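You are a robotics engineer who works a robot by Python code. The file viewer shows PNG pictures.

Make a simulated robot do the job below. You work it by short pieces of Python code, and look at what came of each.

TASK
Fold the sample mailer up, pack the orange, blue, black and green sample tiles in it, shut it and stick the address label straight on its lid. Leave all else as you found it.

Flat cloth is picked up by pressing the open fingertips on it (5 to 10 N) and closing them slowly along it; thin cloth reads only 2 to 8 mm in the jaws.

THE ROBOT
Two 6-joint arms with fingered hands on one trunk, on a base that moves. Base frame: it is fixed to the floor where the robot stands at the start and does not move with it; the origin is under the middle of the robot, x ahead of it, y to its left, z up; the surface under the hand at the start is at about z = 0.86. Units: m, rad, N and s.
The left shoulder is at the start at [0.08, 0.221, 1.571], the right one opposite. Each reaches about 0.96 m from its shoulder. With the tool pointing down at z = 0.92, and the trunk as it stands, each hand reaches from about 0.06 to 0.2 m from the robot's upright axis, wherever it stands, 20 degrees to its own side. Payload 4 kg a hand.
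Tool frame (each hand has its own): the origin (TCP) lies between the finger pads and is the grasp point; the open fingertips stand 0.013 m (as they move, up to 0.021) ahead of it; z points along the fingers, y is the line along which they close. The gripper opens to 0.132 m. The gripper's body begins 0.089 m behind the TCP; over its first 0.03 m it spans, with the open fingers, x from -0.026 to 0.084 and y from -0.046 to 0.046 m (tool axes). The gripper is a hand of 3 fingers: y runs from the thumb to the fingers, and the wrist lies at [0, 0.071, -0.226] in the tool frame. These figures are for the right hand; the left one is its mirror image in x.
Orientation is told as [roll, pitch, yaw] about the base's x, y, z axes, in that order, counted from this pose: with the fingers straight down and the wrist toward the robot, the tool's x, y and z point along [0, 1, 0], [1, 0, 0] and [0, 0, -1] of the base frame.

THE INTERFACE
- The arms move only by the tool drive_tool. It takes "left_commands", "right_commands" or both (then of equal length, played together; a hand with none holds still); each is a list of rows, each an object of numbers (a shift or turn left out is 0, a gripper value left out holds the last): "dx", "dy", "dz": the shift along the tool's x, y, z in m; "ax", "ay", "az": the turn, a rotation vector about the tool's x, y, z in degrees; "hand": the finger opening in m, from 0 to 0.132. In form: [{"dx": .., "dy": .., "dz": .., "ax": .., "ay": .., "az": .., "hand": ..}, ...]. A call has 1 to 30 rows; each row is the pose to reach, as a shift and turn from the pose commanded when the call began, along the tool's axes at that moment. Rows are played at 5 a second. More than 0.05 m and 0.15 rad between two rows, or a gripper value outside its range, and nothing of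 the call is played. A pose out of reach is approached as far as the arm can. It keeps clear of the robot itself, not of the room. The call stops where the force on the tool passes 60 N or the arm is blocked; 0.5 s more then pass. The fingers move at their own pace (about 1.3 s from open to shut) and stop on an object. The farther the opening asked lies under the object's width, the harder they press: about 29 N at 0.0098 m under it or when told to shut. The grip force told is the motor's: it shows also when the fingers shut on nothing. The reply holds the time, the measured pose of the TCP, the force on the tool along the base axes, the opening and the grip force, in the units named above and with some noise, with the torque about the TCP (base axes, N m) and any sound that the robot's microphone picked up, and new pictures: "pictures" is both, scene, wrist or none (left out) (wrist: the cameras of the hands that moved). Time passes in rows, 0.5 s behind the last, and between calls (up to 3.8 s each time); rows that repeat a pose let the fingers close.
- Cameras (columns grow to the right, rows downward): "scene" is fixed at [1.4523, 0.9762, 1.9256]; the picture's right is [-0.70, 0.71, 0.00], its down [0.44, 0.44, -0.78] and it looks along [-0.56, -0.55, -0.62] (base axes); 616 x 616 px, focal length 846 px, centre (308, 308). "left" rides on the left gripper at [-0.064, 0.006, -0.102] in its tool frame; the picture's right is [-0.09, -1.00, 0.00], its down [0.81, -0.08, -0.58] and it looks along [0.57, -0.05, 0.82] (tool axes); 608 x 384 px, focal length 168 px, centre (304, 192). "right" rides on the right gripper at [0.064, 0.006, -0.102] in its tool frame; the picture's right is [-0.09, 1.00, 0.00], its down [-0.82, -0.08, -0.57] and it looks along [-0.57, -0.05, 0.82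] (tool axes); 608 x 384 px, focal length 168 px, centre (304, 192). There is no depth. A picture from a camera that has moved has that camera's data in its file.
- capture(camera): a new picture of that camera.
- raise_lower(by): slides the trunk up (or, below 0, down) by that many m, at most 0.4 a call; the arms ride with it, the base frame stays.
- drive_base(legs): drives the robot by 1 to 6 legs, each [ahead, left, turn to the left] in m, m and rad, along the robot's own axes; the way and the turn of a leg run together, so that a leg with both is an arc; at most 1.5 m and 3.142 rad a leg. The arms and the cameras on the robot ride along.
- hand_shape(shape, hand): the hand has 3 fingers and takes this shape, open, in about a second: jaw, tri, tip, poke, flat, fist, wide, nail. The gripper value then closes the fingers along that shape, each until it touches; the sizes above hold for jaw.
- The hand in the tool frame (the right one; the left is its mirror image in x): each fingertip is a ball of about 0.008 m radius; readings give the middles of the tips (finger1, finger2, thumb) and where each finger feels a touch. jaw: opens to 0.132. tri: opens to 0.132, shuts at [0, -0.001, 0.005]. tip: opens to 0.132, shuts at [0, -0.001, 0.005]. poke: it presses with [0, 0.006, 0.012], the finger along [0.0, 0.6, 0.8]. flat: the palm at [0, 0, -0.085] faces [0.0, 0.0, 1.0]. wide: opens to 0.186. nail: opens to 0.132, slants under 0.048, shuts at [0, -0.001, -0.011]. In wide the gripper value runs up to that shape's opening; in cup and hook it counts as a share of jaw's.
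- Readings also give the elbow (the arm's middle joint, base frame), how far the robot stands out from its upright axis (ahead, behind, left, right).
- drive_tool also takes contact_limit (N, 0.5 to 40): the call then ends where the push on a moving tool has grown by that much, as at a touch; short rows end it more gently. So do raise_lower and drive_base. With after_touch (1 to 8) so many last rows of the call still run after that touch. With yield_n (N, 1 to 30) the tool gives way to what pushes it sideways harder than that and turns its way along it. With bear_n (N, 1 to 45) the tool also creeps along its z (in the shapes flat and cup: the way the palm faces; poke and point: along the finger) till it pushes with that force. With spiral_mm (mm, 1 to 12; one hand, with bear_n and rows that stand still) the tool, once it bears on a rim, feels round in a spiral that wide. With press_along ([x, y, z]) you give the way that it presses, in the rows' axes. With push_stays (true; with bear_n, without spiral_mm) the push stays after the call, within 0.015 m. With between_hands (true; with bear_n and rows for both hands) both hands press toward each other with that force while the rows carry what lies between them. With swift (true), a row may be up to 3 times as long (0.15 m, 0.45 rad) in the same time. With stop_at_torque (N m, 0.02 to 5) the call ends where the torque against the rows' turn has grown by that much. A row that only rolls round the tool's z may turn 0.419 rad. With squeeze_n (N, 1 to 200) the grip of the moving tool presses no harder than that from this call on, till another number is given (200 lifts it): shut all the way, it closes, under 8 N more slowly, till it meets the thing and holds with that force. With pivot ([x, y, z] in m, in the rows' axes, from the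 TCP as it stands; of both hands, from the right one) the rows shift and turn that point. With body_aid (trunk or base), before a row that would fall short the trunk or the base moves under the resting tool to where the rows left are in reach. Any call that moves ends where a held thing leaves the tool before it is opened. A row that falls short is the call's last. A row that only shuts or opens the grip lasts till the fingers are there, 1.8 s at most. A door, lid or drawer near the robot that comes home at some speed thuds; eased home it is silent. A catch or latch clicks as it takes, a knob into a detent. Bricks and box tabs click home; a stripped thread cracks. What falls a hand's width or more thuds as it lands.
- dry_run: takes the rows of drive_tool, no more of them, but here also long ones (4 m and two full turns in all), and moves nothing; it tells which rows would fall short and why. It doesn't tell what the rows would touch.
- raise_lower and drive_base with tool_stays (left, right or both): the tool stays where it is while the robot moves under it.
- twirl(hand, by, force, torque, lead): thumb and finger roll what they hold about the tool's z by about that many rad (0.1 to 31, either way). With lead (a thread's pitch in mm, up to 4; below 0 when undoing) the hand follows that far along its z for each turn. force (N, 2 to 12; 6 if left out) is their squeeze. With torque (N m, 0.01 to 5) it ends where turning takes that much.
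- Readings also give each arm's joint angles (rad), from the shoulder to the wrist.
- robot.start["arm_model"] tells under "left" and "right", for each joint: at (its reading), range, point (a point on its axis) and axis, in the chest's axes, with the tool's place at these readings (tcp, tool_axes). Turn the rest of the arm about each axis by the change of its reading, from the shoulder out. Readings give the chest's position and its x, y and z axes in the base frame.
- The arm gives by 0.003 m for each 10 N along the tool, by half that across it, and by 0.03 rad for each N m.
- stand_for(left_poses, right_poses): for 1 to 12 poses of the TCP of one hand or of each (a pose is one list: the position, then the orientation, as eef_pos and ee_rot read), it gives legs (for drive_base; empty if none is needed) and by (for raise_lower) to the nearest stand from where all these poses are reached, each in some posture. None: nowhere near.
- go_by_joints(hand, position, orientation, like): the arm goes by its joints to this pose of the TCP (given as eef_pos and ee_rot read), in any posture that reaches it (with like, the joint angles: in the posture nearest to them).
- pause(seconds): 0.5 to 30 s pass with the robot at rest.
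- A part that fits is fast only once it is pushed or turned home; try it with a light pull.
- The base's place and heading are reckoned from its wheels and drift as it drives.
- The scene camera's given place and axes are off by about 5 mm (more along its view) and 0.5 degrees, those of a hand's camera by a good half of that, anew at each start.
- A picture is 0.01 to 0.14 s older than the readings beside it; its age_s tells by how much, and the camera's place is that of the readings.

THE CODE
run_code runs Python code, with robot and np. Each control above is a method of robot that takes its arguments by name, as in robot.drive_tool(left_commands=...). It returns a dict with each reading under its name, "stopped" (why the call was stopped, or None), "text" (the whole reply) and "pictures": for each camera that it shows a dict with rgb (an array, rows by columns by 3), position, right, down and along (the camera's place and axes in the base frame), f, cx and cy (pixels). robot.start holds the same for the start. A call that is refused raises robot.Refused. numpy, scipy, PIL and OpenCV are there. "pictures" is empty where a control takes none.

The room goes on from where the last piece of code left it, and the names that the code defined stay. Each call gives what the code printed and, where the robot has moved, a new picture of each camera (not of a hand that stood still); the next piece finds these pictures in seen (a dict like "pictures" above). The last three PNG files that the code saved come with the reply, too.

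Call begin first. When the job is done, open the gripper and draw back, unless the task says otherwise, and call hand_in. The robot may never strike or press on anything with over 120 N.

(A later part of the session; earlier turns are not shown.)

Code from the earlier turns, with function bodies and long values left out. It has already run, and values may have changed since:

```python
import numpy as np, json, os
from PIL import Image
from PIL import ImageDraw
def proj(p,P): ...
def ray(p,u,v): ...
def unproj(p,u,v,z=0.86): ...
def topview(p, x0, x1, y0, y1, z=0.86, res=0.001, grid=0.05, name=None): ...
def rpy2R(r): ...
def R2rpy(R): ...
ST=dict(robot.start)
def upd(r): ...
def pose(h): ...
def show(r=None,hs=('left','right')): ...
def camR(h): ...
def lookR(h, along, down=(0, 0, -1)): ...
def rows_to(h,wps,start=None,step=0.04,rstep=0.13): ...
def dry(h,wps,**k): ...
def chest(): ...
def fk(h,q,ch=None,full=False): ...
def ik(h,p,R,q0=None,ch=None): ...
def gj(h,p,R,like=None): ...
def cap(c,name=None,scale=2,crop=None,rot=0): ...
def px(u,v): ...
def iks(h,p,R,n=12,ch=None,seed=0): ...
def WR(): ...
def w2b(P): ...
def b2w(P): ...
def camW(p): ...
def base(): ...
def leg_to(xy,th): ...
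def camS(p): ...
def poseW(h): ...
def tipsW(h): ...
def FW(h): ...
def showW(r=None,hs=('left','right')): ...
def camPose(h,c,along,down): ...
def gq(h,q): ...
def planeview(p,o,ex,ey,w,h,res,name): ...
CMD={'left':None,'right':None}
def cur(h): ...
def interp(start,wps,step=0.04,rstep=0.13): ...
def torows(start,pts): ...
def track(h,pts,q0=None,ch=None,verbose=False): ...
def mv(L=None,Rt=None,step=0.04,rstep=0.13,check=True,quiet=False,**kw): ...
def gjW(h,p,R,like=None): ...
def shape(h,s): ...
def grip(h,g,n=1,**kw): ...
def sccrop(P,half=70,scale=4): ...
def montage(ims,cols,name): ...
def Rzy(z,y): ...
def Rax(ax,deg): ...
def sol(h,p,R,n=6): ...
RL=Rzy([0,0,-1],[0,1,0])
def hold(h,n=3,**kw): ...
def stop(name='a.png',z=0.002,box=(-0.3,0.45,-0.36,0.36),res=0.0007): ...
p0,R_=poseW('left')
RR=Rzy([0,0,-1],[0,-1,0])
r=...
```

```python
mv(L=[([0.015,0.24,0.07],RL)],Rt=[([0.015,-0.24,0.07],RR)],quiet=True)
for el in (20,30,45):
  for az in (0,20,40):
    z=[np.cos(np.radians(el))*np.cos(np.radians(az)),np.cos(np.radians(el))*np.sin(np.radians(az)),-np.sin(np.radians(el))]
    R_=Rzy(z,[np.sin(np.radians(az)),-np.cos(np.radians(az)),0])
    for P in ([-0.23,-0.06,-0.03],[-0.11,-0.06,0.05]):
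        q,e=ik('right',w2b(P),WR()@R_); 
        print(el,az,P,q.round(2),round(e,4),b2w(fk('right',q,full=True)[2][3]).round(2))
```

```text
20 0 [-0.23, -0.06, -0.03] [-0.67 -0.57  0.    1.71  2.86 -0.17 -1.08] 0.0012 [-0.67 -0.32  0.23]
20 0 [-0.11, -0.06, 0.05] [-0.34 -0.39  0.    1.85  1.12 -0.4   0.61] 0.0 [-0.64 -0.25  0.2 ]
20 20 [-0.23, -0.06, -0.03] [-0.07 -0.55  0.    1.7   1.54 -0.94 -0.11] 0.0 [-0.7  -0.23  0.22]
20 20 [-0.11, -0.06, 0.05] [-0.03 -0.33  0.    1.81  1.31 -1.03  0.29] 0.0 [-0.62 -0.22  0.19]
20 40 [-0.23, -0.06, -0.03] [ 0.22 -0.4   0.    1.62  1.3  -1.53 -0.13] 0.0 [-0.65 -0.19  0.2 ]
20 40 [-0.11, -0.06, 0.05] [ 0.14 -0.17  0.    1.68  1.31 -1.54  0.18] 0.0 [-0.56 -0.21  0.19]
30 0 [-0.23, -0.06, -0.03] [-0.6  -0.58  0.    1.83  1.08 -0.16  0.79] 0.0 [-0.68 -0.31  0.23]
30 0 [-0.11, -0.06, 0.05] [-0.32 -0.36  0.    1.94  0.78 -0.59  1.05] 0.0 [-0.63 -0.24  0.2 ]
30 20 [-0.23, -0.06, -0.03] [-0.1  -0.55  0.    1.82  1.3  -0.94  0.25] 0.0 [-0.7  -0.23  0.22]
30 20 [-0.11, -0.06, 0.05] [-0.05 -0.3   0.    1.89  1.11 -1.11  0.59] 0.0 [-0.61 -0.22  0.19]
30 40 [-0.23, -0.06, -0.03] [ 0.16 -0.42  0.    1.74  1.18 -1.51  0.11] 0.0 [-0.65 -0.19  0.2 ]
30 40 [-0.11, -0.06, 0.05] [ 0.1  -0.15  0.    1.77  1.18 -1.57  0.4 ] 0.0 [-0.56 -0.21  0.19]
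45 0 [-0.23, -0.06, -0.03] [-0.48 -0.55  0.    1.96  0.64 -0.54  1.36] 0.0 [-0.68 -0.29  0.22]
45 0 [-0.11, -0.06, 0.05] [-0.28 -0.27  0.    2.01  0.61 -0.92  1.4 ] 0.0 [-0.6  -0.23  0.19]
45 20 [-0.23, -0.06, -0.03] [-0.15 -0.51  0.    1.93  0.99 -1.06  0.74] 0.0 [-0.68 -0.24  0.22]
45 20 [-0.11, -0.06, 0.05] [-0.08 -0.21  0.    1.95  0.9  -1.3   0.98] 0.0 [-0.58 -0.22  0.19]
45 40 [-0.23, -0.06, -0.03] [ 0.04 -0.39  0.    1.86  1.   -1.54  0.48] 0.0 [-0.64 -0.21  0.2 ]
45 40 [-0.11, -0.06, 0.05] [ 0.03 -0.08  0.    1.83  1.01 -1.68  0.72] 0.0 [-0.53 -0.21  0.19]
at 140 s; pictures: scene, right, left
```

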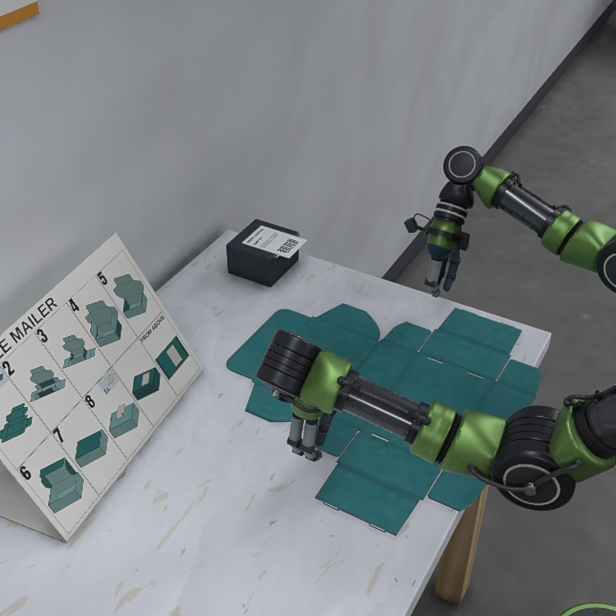

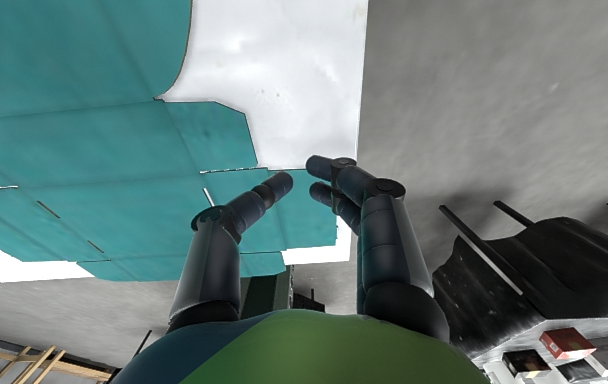

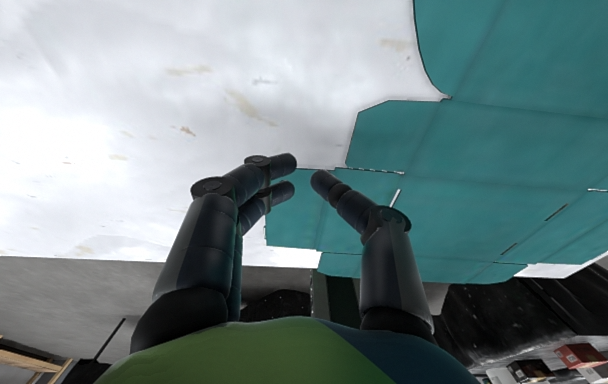

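```python
def Rel(el,az,ysign=-1):
    e,a=np.radians(el),np.radians(az)
    return Rzy([np.cos(e)*np.cos(a),np.cos(e)*np.sin(a),-np.sin(e)],ysign*np.array([-np.sin(a),np.cos(a),0]))
def at(P,R,off): return np.array(P,float)-R@np.array(off,float)
def M(h,w,**k): return mv(**{'L' if h=='left' else 'Rt':w},**k)
def press(h,P,R,n=8,zc=0.017):
    M(h,[([P[0],P[1],zc+0.008],R)],quiet=True)
    M(h,[([P[0],P[1],zc-0.015],R)],step=0.004,contact_limit=2,quiet=True)
    r=hold(h,4,bear_n=n,push_stays=True); showW(r,(h,)); return r
mv(L=[([-0.06,0.06,0.07],RL,0.03)],quiet=True)
press('left',[-0.06,0.06],RL,10)
R1=Rel(30,20); F1=[0.012,0.013,0.005]
mv(Rt=[([-0.15,-0.2,0.1],Rel(60,20)),(at([-0.25,-0.07,0.05],R1,F1),R1),(at([-0.26,-0.07,-0.03],R1,F1),R1),(at([-0.224,-0.07,-0.03],R1,F1),R1)])
def arcX(Xc,Y,r,a,zc=0.002,s=-1): 
    a=np.radians(a); return np.array([Xc+s*r*np.cos(a),Y,zc+r*np.sin(a)])
r=mv(Rt=[(at([-0.224,-0.07,-0.008],R1,F1),R1)]+[(at(arcX(-0.157,-0.07,0.064,a),R1,F1),R1) for a in (0,10,20,30,37)],step=0.008)
r=upd(robot.pause(seconds=1)); print(np.array(r['right_mean force'])@WR(), r.get('right_touch'))
```

```text
STOPPED: stopped in row 4 (left hand): the force on the tool changed by as much as was asked; the commanded pose now lies on the row's line, as far along as the tool got
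left pW [-0.0629  0.0601  0.0175] y [ 0.  1. -0.] z [ 0. -0. -1.] F [0.1 0.2 0.3] gap 0.0304 gf 0.0 q [-0.22  0.3   0.    1.47  0.68 -1.59  1.85]
left pW [-0.0633  0.06    0.0171] y [ 0.  1. -0.] z [ 0. -0. -1.] F [-3.5  0.8 12.5] gap 0.0304 gf 0.0 q [-0.22  0.3   0.    1.46  0.68 -1.59  1.85]
{'left_still pressing with': 10, 'left_touch': [[-0.01, 0.0224, 0.015], [0.013, 0.0223, 0.0137], [0.0027, -0.0264, 0.0156]], "right joints allow a turn about the tool's z of": [1.047, -4.712]}
right pW [-0.2422 -0.0619 -0.0374] y [ 0.35 -0.94  0.  ] z [ 0.81  0.3  -0.5 ] F [-0.3  0.5 -0.1] gap 0.013 gf 0.0 q [-0.09 -0.58  0.    1.81  1.32 -0.95  0.21]
{'left_still pressing with': 10, 'left_touch': [None, [0.0164, 0.0226, 0.0136], [0.0055, -0.0255, 0.0138]], 'right_touch': [[0.019, 0.0332, -0.0153], None, None], "right joints allow a turn about the tool's z of": [1.047, -4.712]}
right pW [-0.2256 -0.0619  0.0334] y [ 0.34 -0.94 -0.  ] z [ 0.81  0.3  -0.5 ] F [-2.9 -1.  -3.9] gap 0.0093 gf 0.0 q [-0.08 -0.6   0.    2.03  1.2  -1.02  0.44]
[-1.93452528 -1.30234862 -3.21      ] [[0.0197, 0.0331, -0.0149], None, None]
at 153 s; pictures: scene, right, left
```

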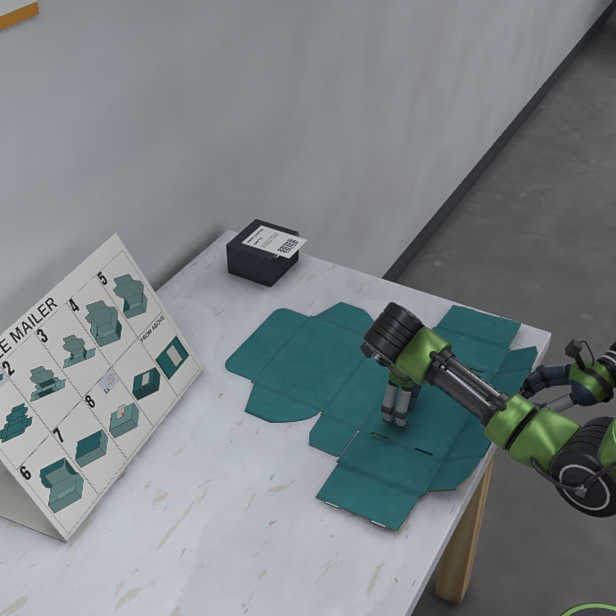

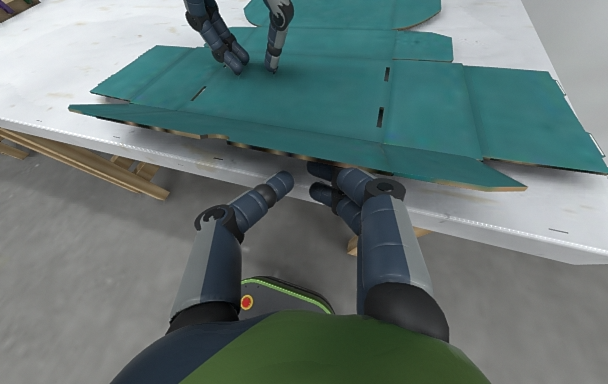

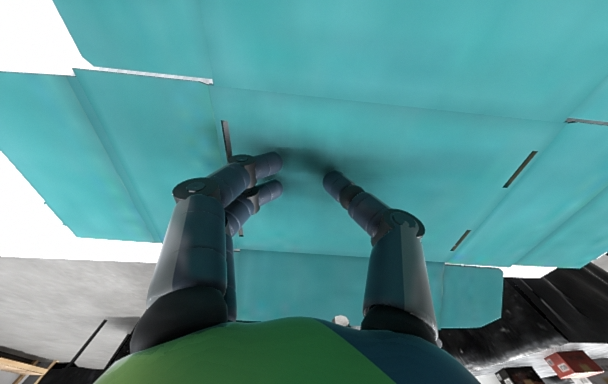

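```python
showW(); print(tipsW('left').round(4))
r=mv(Rt=[(at(arcX(-0.157,-0.07,0.064,a),R1,F1),R1) for a in (30,20,10,0)]+[(at([-0.226,-0.07,-0.015],R1,F1),R1)],step=0.008)
showW()
stop()
```

```text
left pW [-0.0593  0.0584  0.0217] y [-0.  1. -0.] z [ 0. -0. -1.] F [-0.6 -0.8 10.4] gap 0.0288 gf 0.0 q [-0.22  0.31  0.    1.46  0.69 -1.59  1.86]
right pW [-0.2255 -0.0617  0.0335] y [ 0.34 -0.94 -0.  ] z [ 0.81  0.3  -0.5 ] F [-2.6 -0.7 -3.2] gap 0.0094 gf 0.0 q [-0.08 -0.6   0.    2.03  1.2  -1.02  0.44]
[[-0.0472  0.0812  0.0159]
 [-0.0713  0.0812  0.0168]
 [-0.0587  0.0349  0.017 ]]
{'left_still pressing with': 10, 'left_touch': [None, [0.0112, 0.0233, 0.0141], [0.0017, -0.0263, 0.0152]], "right joints allow a turn about the tool's z of": [1.047, -4.712]}
right pW [-0.2427 -0.0621 -0.0224] y [ 0.34 -0.94  0.  ] z [ 0.81  0.3  -0.5 ] F [-0.3 -0.4 -0.4] gap 0.0094 gf 0.1 q [-0.09 -0.6   0.    1.86  1.3  -0.95  0.25]
left pW [-0.0606  0.0592  0.018 ] y [ 0.  1. -0.] z [ 0. -0. -1.] F [ 0.6 -1.3  9.5] gap 0.0312 gf 0.0 q [-0.22  0.31  0.    1.45  0.68 -1.58  1.84]
right pW [-0.2427 -0.0621 -0.0224] y [ 0.34 -0.94  0.  ] z [ 0.81  0.3  -0.5 ] F [-0.3 -0.4 -0.4] gap 0.0094 gf 0.1 q [-0.09 -0.6   0.    1.86  1.3  -0.95  0.25]
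at 156 s; pictures: scene, right, left, a.png
```

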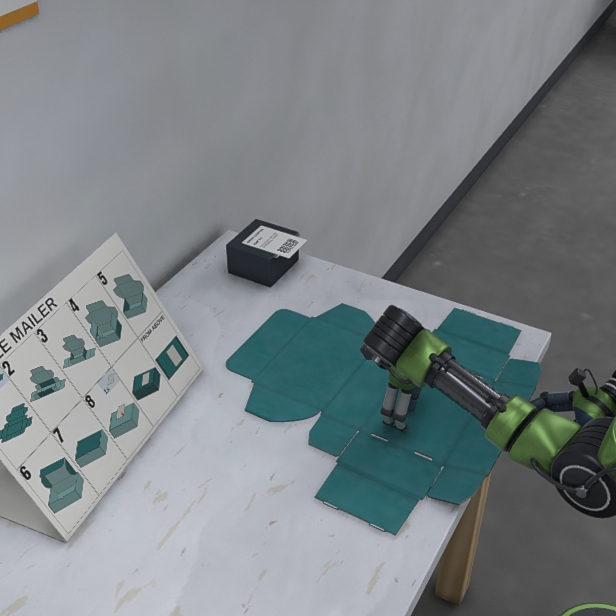

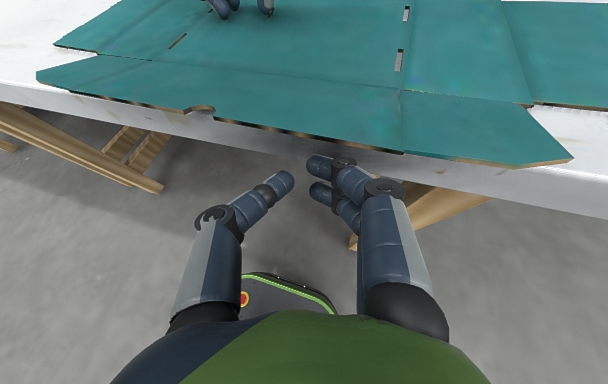

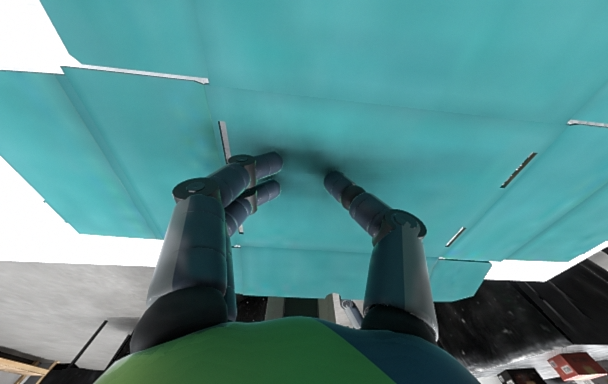

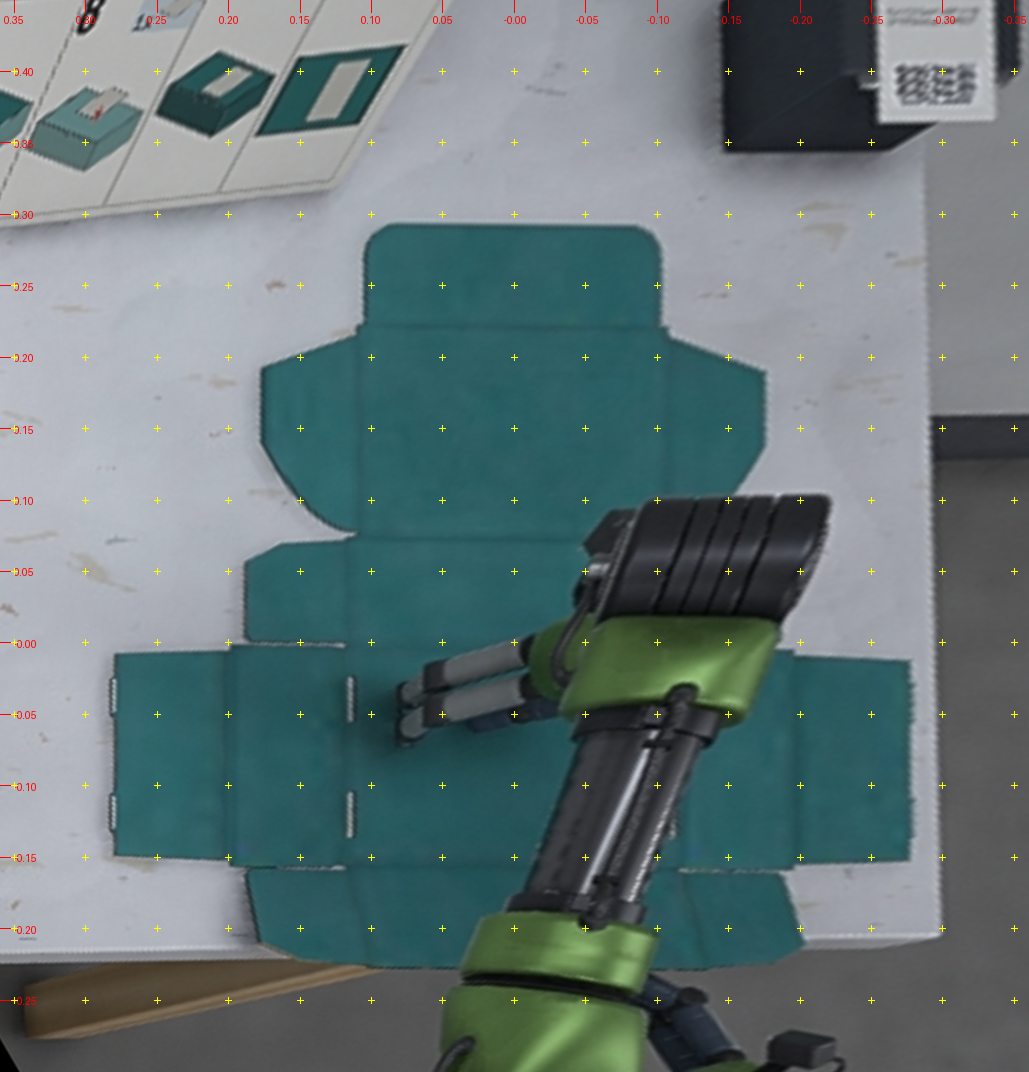

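```python
def T4(R=np.eye(3),t=(0,0,0)):
    T=np.eye(4); T[:3,:3]=R; T[:3,3]=t; return T
def ap(T,P): return np.asarray(P,float)@T[:3,:3].T+T[:3,3]
def hinge(o,outdir,deg):
    # child frame: x=outward along panel, y=along hinge, z=inner-face normal
    x=np.array([outdir[0],outdir[1],0.]); z=np.array([0,0,1.]); y=np.cross(z,x)
    return T4(np.stack([x,y,z],1)@Rax([0,1,0],-deg),[o[0],o[1],0])
BOX0=dict(x=-0.081,y=0.0,yaw=0,pitch=0,z=0.001,front=10,back=0,lid=0,tuck=0,dustL=0,dustR=0,eFL=0,eFR=0,eBL=0,eBR=0,oL=0,sL=0,iL=0,oR=0,sR=0,iR=0)
BOX=dict(BOX0)
def rect(l,w,w2=None):
    w2=w if w2 is None else w2
    return [(0,-w),(l,-w2),(l,w2),(0,w)]
def panels(b):
    B=T4(Rax([0,0,1],b['yaw']),[b['x'],b['y'],b['z']])@T4(t=[0.076,0,0])@T4(Rax([0,1,0],b['pitch']))@T4(t=[-0.076,0,0])
    P={'base':(B,[(-0.076,-0.1185),(0.076,-0.1185),(0.076,0.1185),(-0.076,0.1185)])}
    F=B@hinge((-0.076,0),(-1,0),b['front']); P['front']=(F,rect(0.077,0.1155))
    K=B@hinge((0.076,0),(1,0),b['back']); P['back']=(K,rect(0.077,0.1155))
    def ear(T,s,a):
        pts=[(0,0.003),(0.070,0.003),(0.0725,0.006),(0.0725,0.058),(0.047,0.072),(0,0.076)]
        return (T@hinge((0,s*0.1155),(0,s),a),[(u,-s*v) for u,v in pts])
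    P['eFL']=ear(F,-1,b['eFL']); P['eFR']=ear(F,1,b['eFR']); P['eBL']=ear(K,1,b['eBL']); P['eBR']=ear(K,-1,b['eBR'])
    L=K@hinge((0.077,0),(1,0),b['lid']); P['lid']=(L,rect(0.148,0.1085))
    P['tuck']=(L@hinge((0.148,0),(1,0),b['tuck']),[(0,-0.104),(0.055,-0.104),(0.067,-0.099),(0.072,-0.087),(0.072,0.087),(0.067,0.099),(0.055,0.104),(0,0.104)])
    for s,n in ((1,'L'),(-1,'R')):
        pts=[(0,0.002),(0.018,0.008),(0.035,0.021),(0.052,0.041),(0.068,0.066),(0.068,0.118),(0,0.141)]
        P['dust'+n]=(L@hinge((0,s*0.1085),(0,s),b['dust'+n]),[(u,-s*v) for u,v in pts])
        O=B@hinge((0,s*0.1185),(0,s),b['o'+n]); P['o'+n]=(O,rect(0.078,0.077))
        S=O@hinge((0.078,0),(1,0),b['s'+n]); P['s'+n]=(S,rect(0.007,0.073))
        P['i'+n]=(S@hinge((0.007,0),(1,0),b['i'+n]),rect(0.075,0.073,0.0705))
    return P
def polys(b): return {k:ap(T,np.c_[np.array(p),np.zeros(len(p))]) for k,(T,p) in panels(b).items()}
def ppt(b,name,u,v,w=0): return ap(panels(b)[name][0],[u,v,w])
def overlay(p,b,name,scale=3,crop=None,frame='auto',extra=None,rot=0):
    c=camS(p) if p['f']>500 else camW(p)
    if p['f']>500: c['position']=c['position']+SOFF
    im=Image.fromarray(p['rgb']); crop=crop or (0,0,im.width,im.height)
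    im=im.crop(crop).resize((int((crop[2]-crop[0])*scale),int((crop[3]-crop[1])*scale)),Image.LANCZOS); d=ImageDraw.Draw(im)
    if b is not None:
      for k,Q in polys(b).items():
        for i in range(len(Q)):
            seg=Q[i]+np.linspace(0,1,12)[:,None]*(Q[(i+1)%len(Q)]-Q[i])
            seg=seg[(seg-c['position'])@c['along']>0.01]
            if len(seg)>1:
                uv=(proj(c,seg)-crop[:2])*scale; d.line([tuple(x) for x in uv],fill=(255,60,0),width=1)
    for P in (extra if extra is not None else []):
        u,v=(proj(c,P)-crop[:2])*scale; d.ellipse([u-3,v-3,u+3,v+3],outline=(255,255,0))
    if rot: im=im.rotate(rot,expand=True)
    if name: im.save(name)
    return im
SOFF=np.zeros(3)
def two_link(b,t,l1,l2,sg):
    d=t-b; D=min(np.linalg.norm(d),l1+l2-1e-5); u=d/np.linalg.norm(d); a=(l1*l1-l2*l2+D*D)/(2*D); hh=np.sqrt(max(l1*l1-a*a,0))
    return b+a*u+sg*hh*np.array([u[1],-u[0]])
def hand_caps(h,g=0.01):
    sx=1 if h=='right' else -1; C=[]
    tip=np.array([g/2+0.008,0.005])
    pip=two_link(np.array([0.018,-0.098]),tip,0.056,0.054,1); dip=pip+(tip-pip)*0.58+np.array([0.003,0])
    for x in(0.012,-0.012):
        f=lambda v:np.array([x,v[0],v[1]])
        C+=[('fprox',f([0.018,-0.098]),f(pip),0.012),('fmid',f(pip),f(dip),0.010),('ftip',f(dip),f(tip),0.0085)]
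    tt=np.array([-g/2-0.009,0.004]); kn=two_link(np.array([-0.022,-0.095]),tt,0.058,0.054,-1); f=lambda v:np.array([0,v[0],v[1]])
    C+=[('tprox',f([-0.022,-0.095]),f(kn),0.013),('tmid',f(kn),f(kn+(tt-kn)*0.6),0.011),('ttip',f(kn+(tt-kn)*0.6),f(tt),0.0085)]
    C+=[('palm',np.array([0,-0.01,-0.125]),np.array([0,0.012,-0.135]),0.04),('cam',np.array([0.066*sx,-0.008,-0.108]),np.array([0.066*sx,0.02,-0.108]),0.019),
        ('flange',np.array([0,0.02,-0.16]),np.array([0,0.071,-0.226]),0.04)]
    return C
def arm_caps(h,p,R,q=None,g=0.01):
    C=[(n,p+R@a,p+R@b_,r) for n,a,b_,r in hand_caps(h,g)]
    if q is not None:
        pts=b2w(fk(h,q,full=True)[2])
        C+=[('wrist',pts[5],pts[5],0.06),('fore',pts[5],pts[4],0.042),('fore2',pts[4],pts[3],0.055),('elbow',pts[3],pts[3],0.075),('upper',pts[3],pts[1],0.06)]
    return C
def spheres(C):
    out=[];nm=[]
    for n,a,b_,r in C:
        k=max(2,int(np.linalg.norm(b_-a)/(r*0.5))+1)
        for t in np.linspace(0,1,k): out.append(np.r_[a+(b_-a)*t,r]); nm.append(n)
    return np.array(out),nm
def dist_poly(T,poly,S):
    L=(S[:,:3]-T[:3,3])@T[:3,:3]; poly=np.array(poly,float)
    A=poly; Bq=np.roll(poly,-1,0); E=Bq-A
    D=L[:,None,:2]-A[None]; t=np.clip((D*E).sum(-1)/(E*E).sum(-1),0,1)
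    d2=np.linalg.norm(D-t[...,None]*E,axis=-1).min(1)
    cr=E[None,:,0]*D[...,1]-E[None,:,1]*D[...,0]; ins=(cr>=0).all(1)|(cr<=0).all(1)
    d2[ins]=0
    return np.sqrt(d2**2+L[:,2]**2)-S[:,3]-0.001
def clear(C,b,thr=0.01,table=True):
    S,nm=spheres(C); out={}
    for k,(T,poly) in panels(b).items():
        d=dist_poly(T,poly,S); i=d.argmin()
        if d[i]<thr: out[k]=(nm[i],round(float(d[i]),3))
    if table:
        m=(S[:,0]>-0.207-S[:,3]*0.7)&(S[:,1]>-0.297-S[:,3]*0.7)
        if m.any():
            d=np.where(m,S[:,2]-S[:,3],9); i=d.argmin()
            if d[i]<thr: out['table']=(nm[i],round(float(d[i]),3))
    return out
def clear2(C1,C2):
    S1,n1=spheres(C1); S2,n2=spheres(C2)
    D=np.linalg.norm(S1[:,None,:3]-S2[None,:,:3],axis=-1)-S1[:,None,3]-S2[None,:,3]
    i,j=np.unravel_index(D.argmin(),D.shape); return n1[i],n2[j],round(float(D[i,j]),3)
def capsAt(h,p,R,g=0.01,q0=None):
    q,e=ik(h,w2b(p),WR()@R,q0); return arm_caps(h,np.array(p,float),R,q,g),q,e
def capsNow(h): return arm_caps(h,*poseW(h),ST[h+'_joint angles'],ST[h+'_finger_gap'])
overlay(cap('scene'),BOX,'a.png',3.5,(200,270,570,560),extra=list(tipsW('left')))
overlay(cap('right'),BOX,'b.png',2.5,extra=list(tipsW('left'))+[c[1] for c in capsNow('right')[:9]])
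overlay(cap('left'),BOX,'c.png',2.5,extra=[c[1] for c in capsNow('left')[:9]])
```

```text
at 156 s; pictures: a.png, b.png, c.png
```

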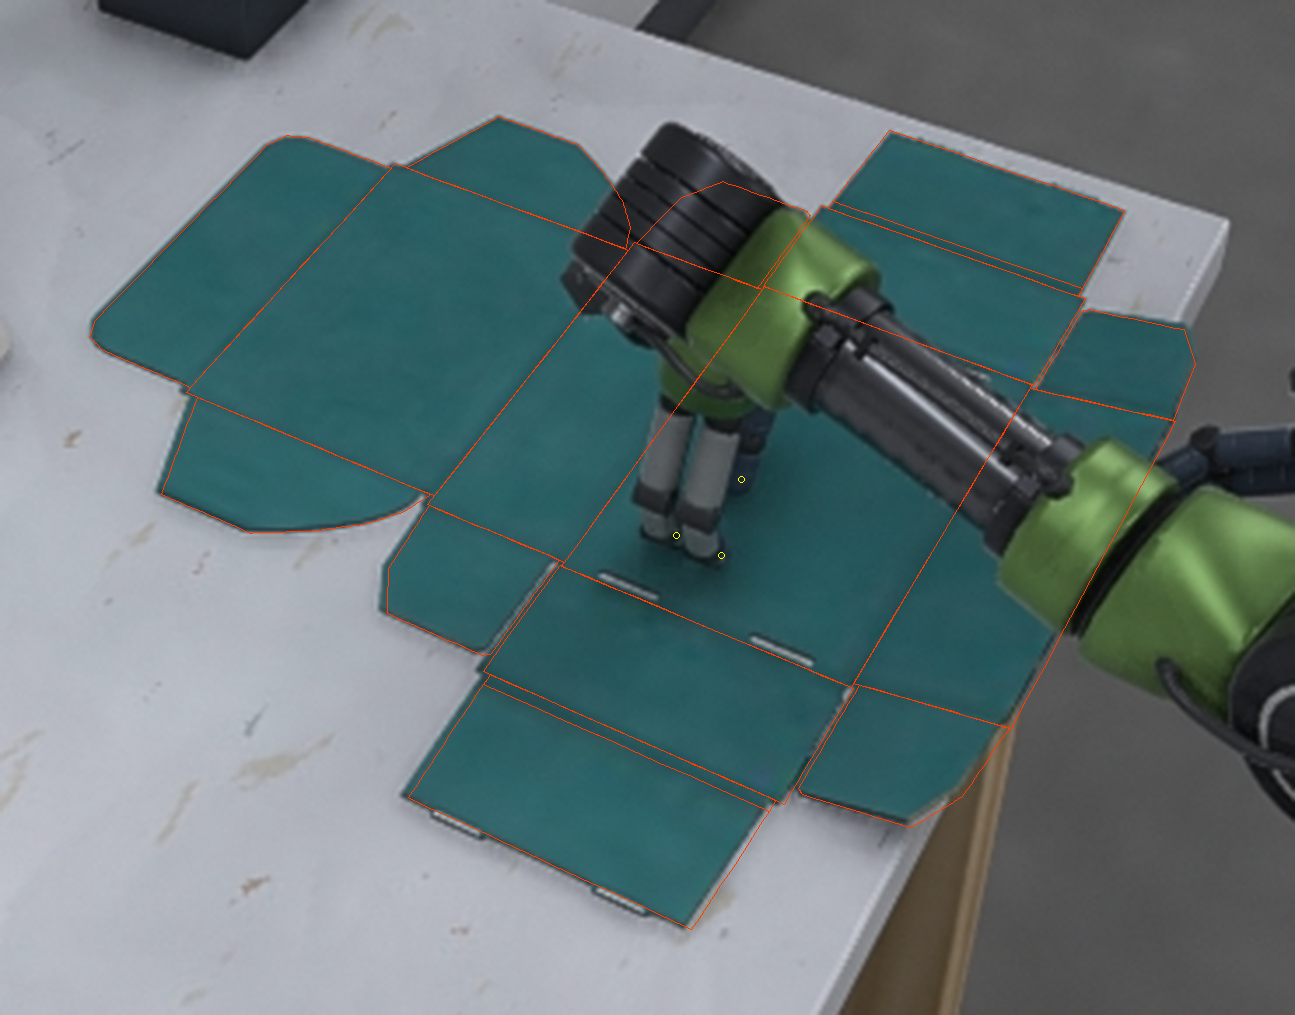

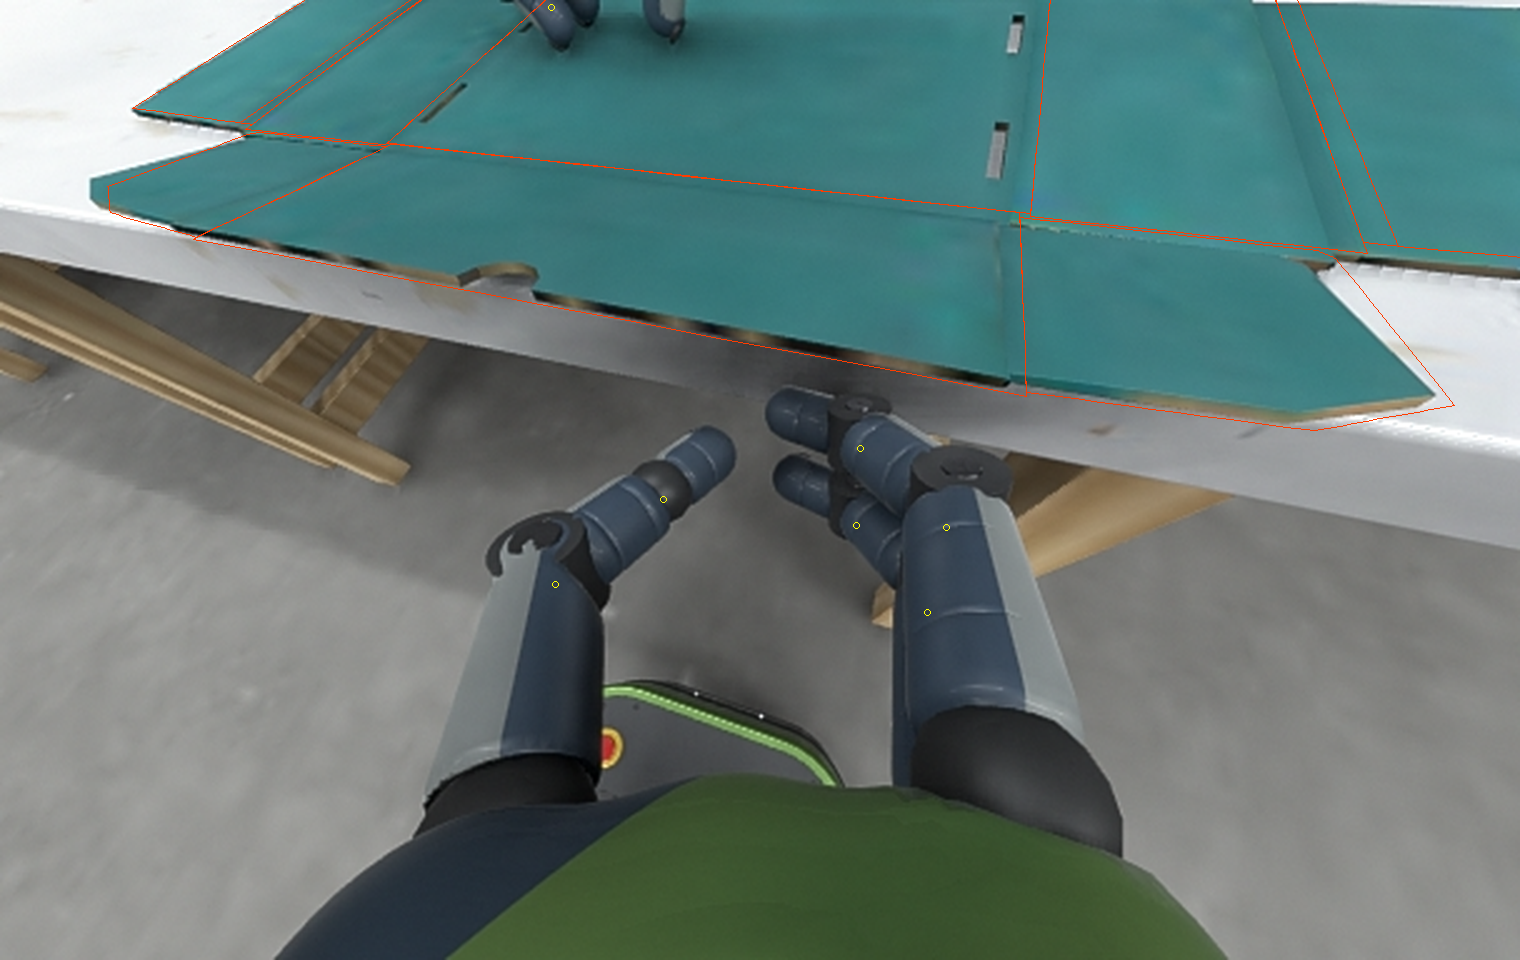

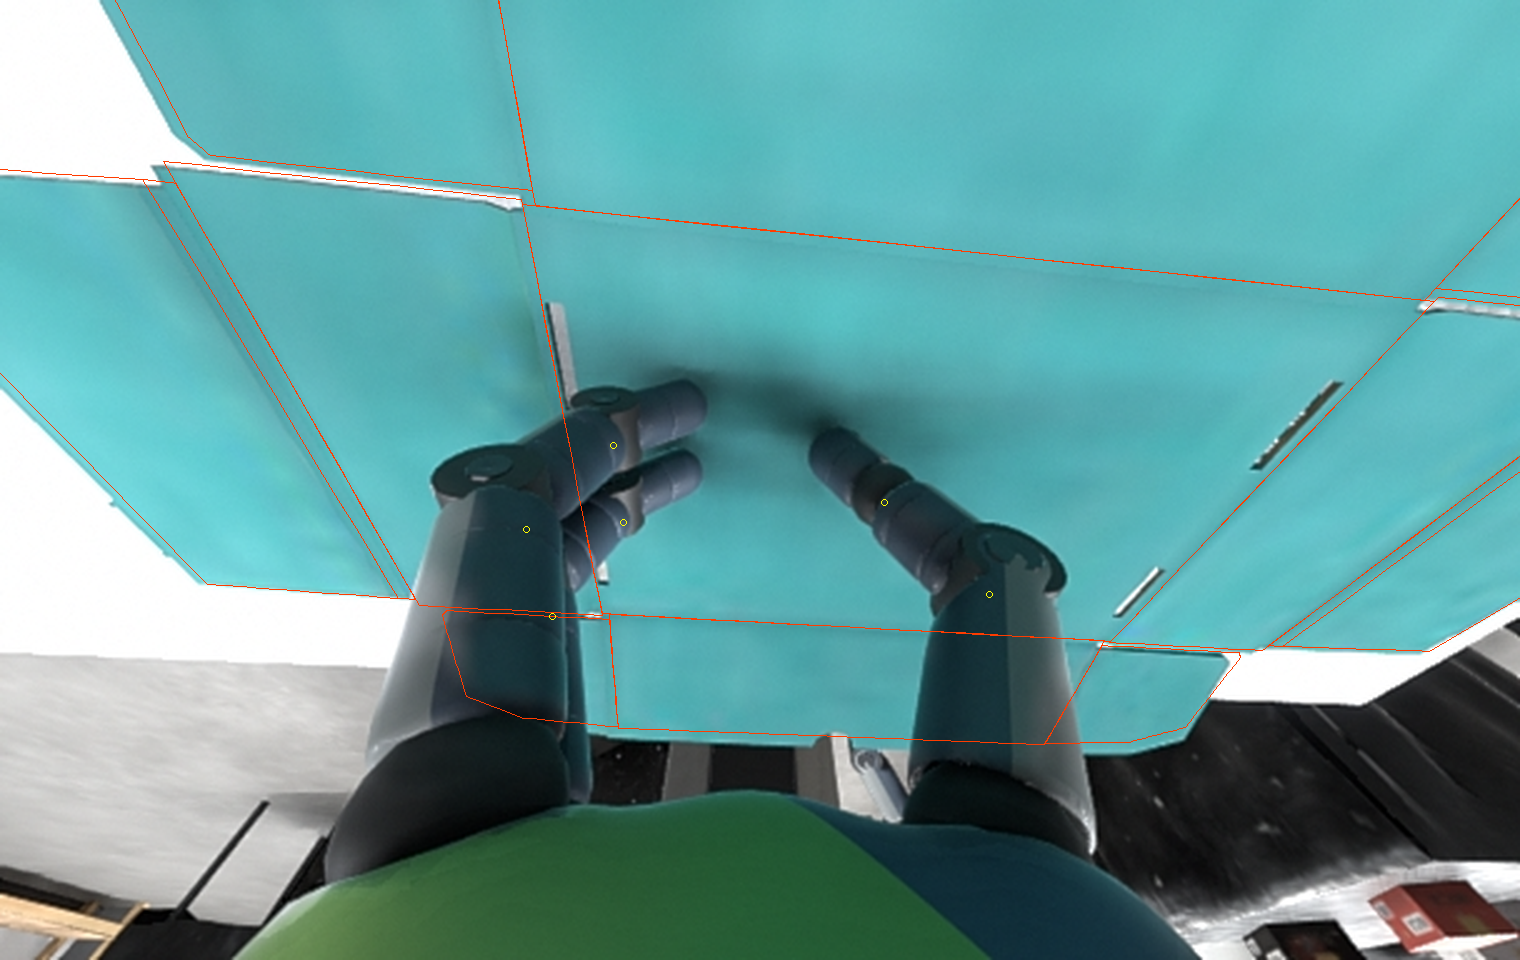

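```python
BOX.update(x=-0.083,y=0.003)
for nm,RLh,PL in (('vert',RL,[0.035,0.06,0.017]),('lean',Rzy([-0.15,-0.2,-1],[0,1,0]),[0.035,0.07,0.017]),('lean2',Rzy([0,-0.35,-1],[0.5,1,0]),[0.035,0.08,0.017])):
    CL,q,e=capsAt('left',PL,RLh,0.03); print(nm,q.round(2),round(e,4))
    for a in (30,45,55,60,65,70,75):
        b=dict(BOX,pitch=a,back=a,front=15)
        print('  ',a,{k:v for k,v in clear(CL,b,0.03,False).items() if k not in('back','lid')})
```

```text
vert [-0.18  0.62  0.    0.95  0.69 -1.47  1.7 ] 0.0
   30 {'base': ('ftip', 0.022), 'eBL': ('ftip', 0.027), 'dustL': ('ftip', 0.03)}
   45 {'base': ('ftip', 0.022), 'eFL': ('fore2', 0.028), 'eBL': ('ftip', 0.027), 'dustL': ('ftip', 0.03)}
   55 {'base': ('ftip', 0.022), 'front': ('fore', 0.015), 'eFL': ('fore', 0.006), 'eBL': ('ftip', 0.027), 'dustL': ('ftip', 0.03)}
   60 {'base': ('ftip', 0.022), 'front': ('fore', 0.007), 'eFL': ('fore', -0.003), 'eBL': ('ftip', 0.027), 'dustL': ('ftip', 0.03)}
   65 {'base': ('ftip', 0.022), 'front': ('fore', 0.0), 'eFL': ('fore', -0.011), 'eBL': ('ftip', 0.027), 'dustL': ('ftip', 0.03)}
   70 {'base': ('ftip', 0.022), 'front': ('fore', -0.006), 'eFL': ('fore', -0.017), 'eBL': ('ftip', 0.027), 'dustL': ('ftip', 0.03)}
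   75 {'base': ('ftip', 0.022), 'front': ('fore', -0.011), 'eFL': ('fore', -0.022), 'eBL': ('ftip', 0.027), 'dustL': ('ftip', 0.03)}
lean [-0.09  0.75  0.    0.65  0.91 -1.5   1.6 ] 0.0
   30 {'base': ('ftip', 0.02), 'eBL': ('ftip', 0.015), 'dustL': ('ftip', 0.022)}
   45 {'base': ('ftip', 0.02), 'eBL': ('ftip', 0.015), 'dustL': ('ftip', 0.022)}
   55 {'base': ('ftip', 0.02), 'eFL': ('fore', 0.024), 'eBL': ('ftip', 0.015), 'dustL': ('ftip', 0.022)}
   60 {'base': ('ftip', 0.02), 'eFL': ('fore', 0.013), 'eBL': ('ftip', 0.015), 'dustL': ('ftip', 0.022)}
   65 {'base': ('ftip', 0.02), 'eFL': ('fore', 0.003), 'eBL': ('ftip', 0.015), 'dustL': ('ftip', 0.022)}
   70 {'base': ('ftip', 0.02), 'eFL': ('fore', -0.006), 'eBL': ('ftip', 0.015), 'dustL': ('ftip', 0.022)}
   75 {'base': ('ftip', 0.02), 'eFL': ('fore', -0.012), 'eBL': ('ftip', 0.015), 'dustL': ('ftip', 0.022), 'oL': ('fmid', 0.03)}
lean2 [-0.04  0.79  0.    0.55  0.94 -1.72  1.  ] 0.0
   30 {'base': ('ttip', 0.027), 'eBL': ('ftip', 0.004), 'dustL': ('ftip', 0.014)}
   45 {'base': ('ttip', 0.027), 'eBL': ('ftip', 0.004), 'dustL': ('ftip', 0.014)}
   55 {'base': ('ttip', 0.027), 'eBL': ('ftip', 0.004), 'dustL': ('ftip', 0.014)}
   60 {'base': ('ttip', 0.027), 'eFL': ('fore', 0.022), 'eBL': ('ftip', 0.004), 'dustL': ('ftip', 0.014)}
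   65 {'base': ('ttip', 0.027), 'eFL': ('fore', 0.012), 'eBL': ('ftip', 0.004), 'dustL': ('ftip', 0.014)}
   70 {'base': ('ttip', 0.026), 'eFL': ('fore', 0.003), 'eBL': ('ftip', 0.004), 'dustL': ('ftip', 0.014)}
   75 {'base': ('tprox', 0.023), 'eFL': ('fore', -0.004), 'eBL': ('ftip', 0.004), 'dustL': ('ftip', 0.014)}
at 156 s; pictures: none, as the robot has not moved
```

```python
RLl=Rzy([-0.15,-0.2,-1],[0,1,0])
p0,_=poseW('left'); CMD['left']=None
mv(L=[(p0+[0,0,0.03],RL),([0.032,0.06,0.05],RLl)],quiet=True)
press('left',[0.032,0.06],RLl,14,zc=0.02)
wp=[(at([-0.224,-0.06,-0.005],R1,F1),R1)]
for a in (0,5,10,20,30,40,50,60):
    b=dict(BOX,pitch=a,back=a,front=12 if a==0 else 17); wp.append((at(ppt(b,'front',0.06,0.063,-0.0095),R1,F1),R1))
print(np.round([w[0] for w in wp],3))
r=mv(Rt=wp[:6],step=0.01); showW()
overlay(cap('scene'),dict(BOX,pitch=30,back=30,front=17),'a.png',3.5,(200,230,570,560))
```

```text
STOPPED: stopped in row 2 (left hand): the force on the tool changed by as much as was asked; the commanded pose now lies on the row's line, as far along as the tool got
left pW [0.033  0.0611 0.0236] y [-0.03  0.98 -0.18] z [-0.14 -0.19 -0.97] F [0.2 1.  1.2] gap 0.0297 gf 0.1 q [-0.11  0.7   0.    0.78  0.9  -1.53  1.68]
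left pW [0.0323 0.0618 0.0223] y [-0.03  0.98 -0.18] z [-0.14 -0.18 -0.97] F [-2.2  4.3 15.4] gap 0.0297 gf 0.1 q [-0.12  0.7   0.    0.77  0.89 -1.52  1.67]
[[-0.238 -0.051 -0.013]
 [-0.234 -0.051 -0.004]
 [-0.232 -0.051  0.02 ]
 [-0.229 -0.051  0.038]
 [-0.218 -0.051  0.074]
 [-0.201 -0.051  0.107]
 [-0.178 -0.051  0.136]
 [-0.151 -0.051  0.161]
 [-0.12  -0.051  0.181]]
{'left_still pressing with': 14, 'left_touch': [[-0.0159, 0.0221, 0.0134], None, None], 'right_touch': [[0.0188, 0.0307, -0.0059], None, None], "right joints allow a turn about the tool's z of": [1.047, -4.712]}
right pW [-0.2045 -0.0528  0.1053] y [ 0.34 -0.94 -0.  ] z [ 0.81  0.3  -0.5 ] F [-1.1 -1.1 -2.1] gap 0.0093 gf 0.1 q [-0.12 -0.56  0.    2.23  1.06 -1.08  0.71]
left pW [0.0319 0.0596 0.0223] y [-0.03  0.98 -0.18] z [-0.14 -0.18 -0.97] F [-2.6  1.3 13.6] gap 0.0302 gf 0.0 q [-0.12  0.7   0.    0.77  0.89 -1.52  1.68]
right pW [-0.2045 -0.0528  0.1053] y [ 0.34 -0.94 -0.  ] z [ 0.81  0.3  -0.5 ] F [-1.1 -1.1 -2.1] gap 0.0093 gf 0.1 q [-0.12 -0.56  0.    2.23  1.06 -1.08  0.71]
at 164 s; pictures: scene, right, left, a.png
```

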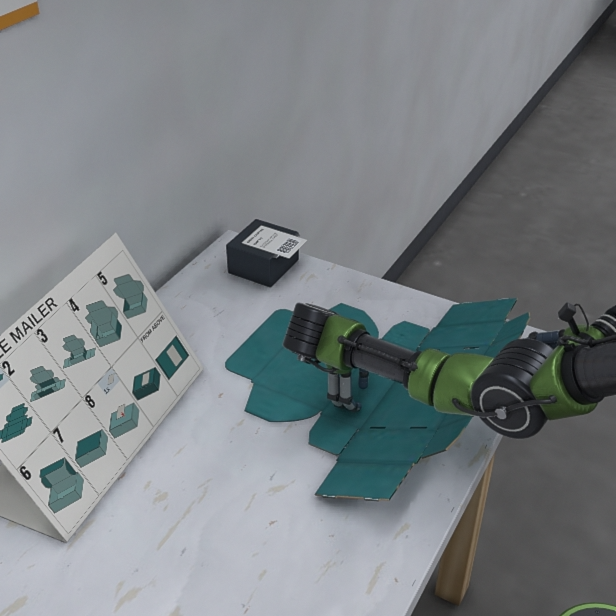

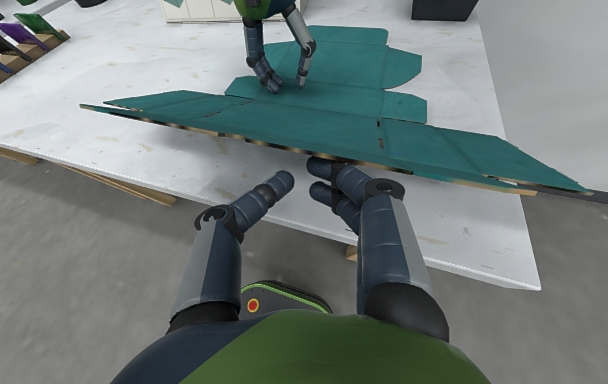

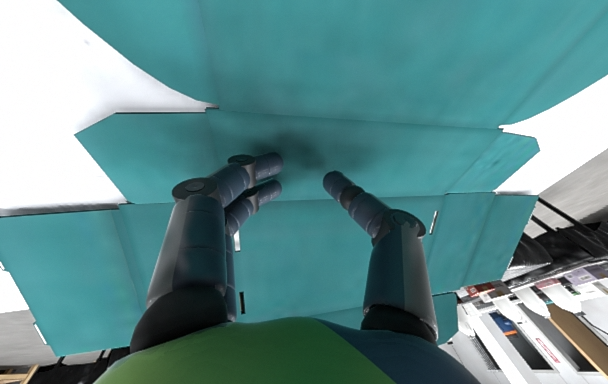

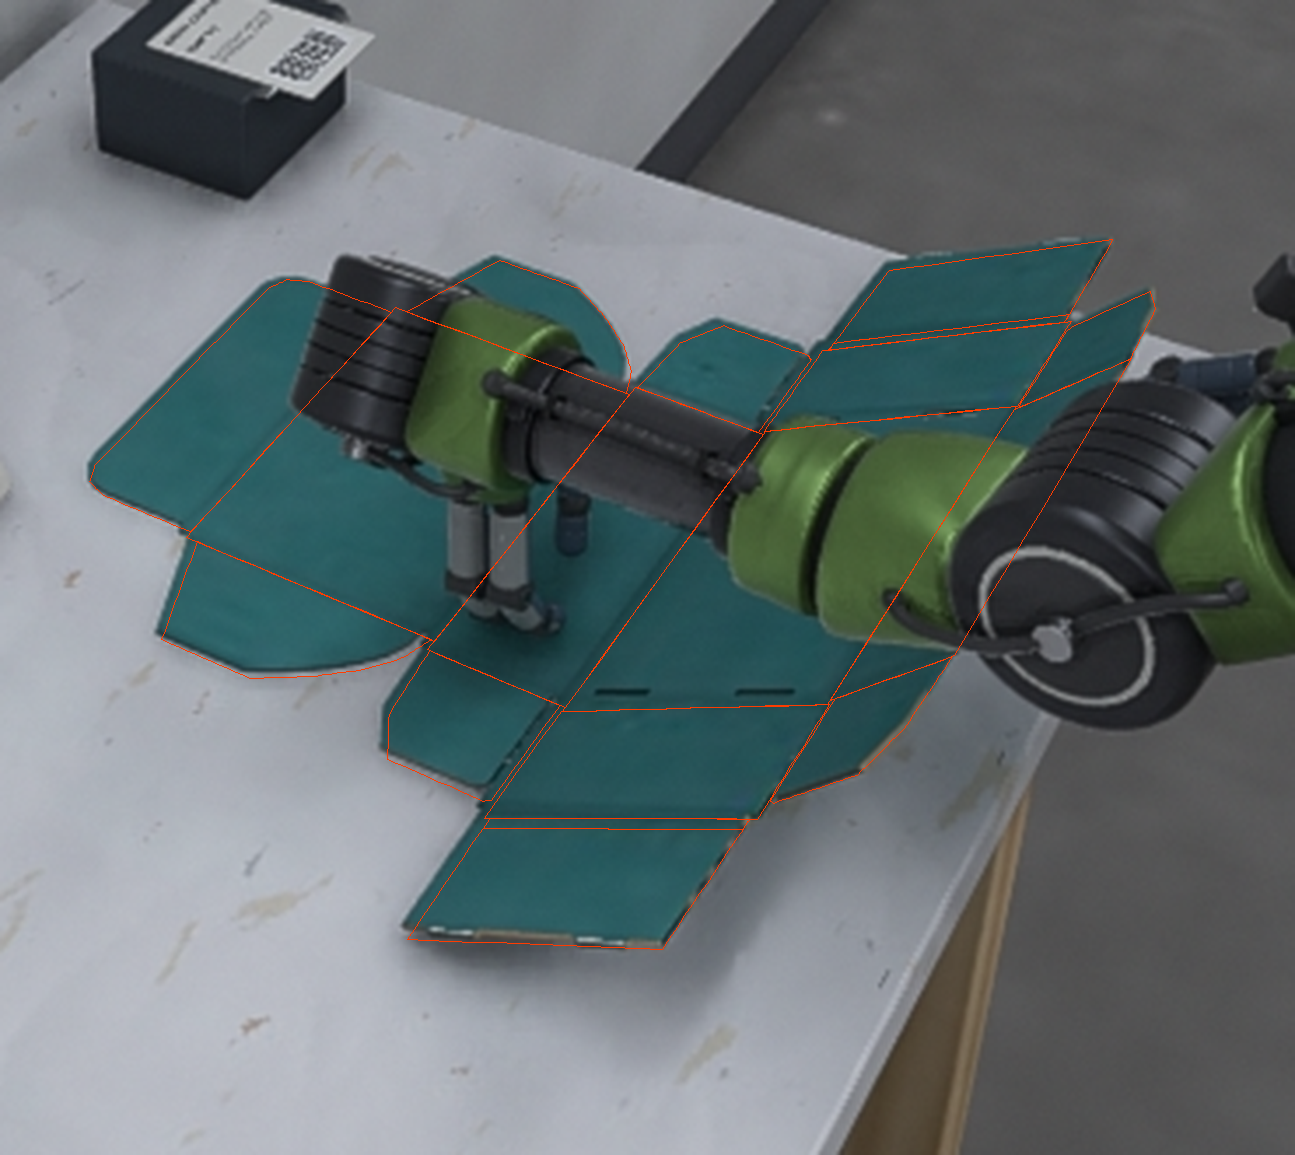

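```python
r=hold('left',4,bear_n=22,push_stays=True); showW(r,('left',))
def mF(h,t=1.0):
    r=upd(robot.pause(seconds=t)); return (np.array(r[h+'_mean force'])@WR()).round(2), r.get(h+'_touch')
for k in (6,7,8):
    r=mv(Rt=[wp[k]],step=0.012,quiet=True); print(k,mF('right'))
overlay(cap('scene'),dict(BOX,pitch=60,back=60,front=17),'a.png',3,(200,200,600,560))
for k in (7,6,5,4):
    r=mv(Rt=[wp[k]],step=0.012,quiet=True); print(k,mF('right'))
overlay(cap('scene'),dict(BOX,pitch=30,back=30,front=10),'b.png',3,(200,200,600,560))
```

```text
left pW [0.0332 0.0604 0.0236] y [-0.03  0.98 -0.17] z [-0.13 -0.18 -0.98] F [-3.4  4.8 23.4] gap 0.0296 gf 0.1 q [-0.12  0.71  0.    0.77  0.88 -1.51  1.67]
6 (array([-1.  ,  0.02, -1.32]), [[0.0178, 0.019, 0.0094], None, None])
7 (array([-1.1 ,  0.13, -1.08]), [[0.0169, 0.0166, 0.011], None, None])
8 (array([-1.53,  0.14,  0.12]), [[0.0158, 0.0117, 0.0143], None, None])
7 (array([-0.65, -0.  , -0.23]), [[0.0161, 0.0195, 0.0094], None, None])
6 (array([-0.52,  0.41, -0.27]), [[0.0175, 0.0161, 0.0086], None, None])
5 (array([-0.11,  0.12,  0.26]), None)
4 (array([ 0.15, -0.06,  0.07]), None)
at 183 s; pictures: scene, right, a.png, b.png
```

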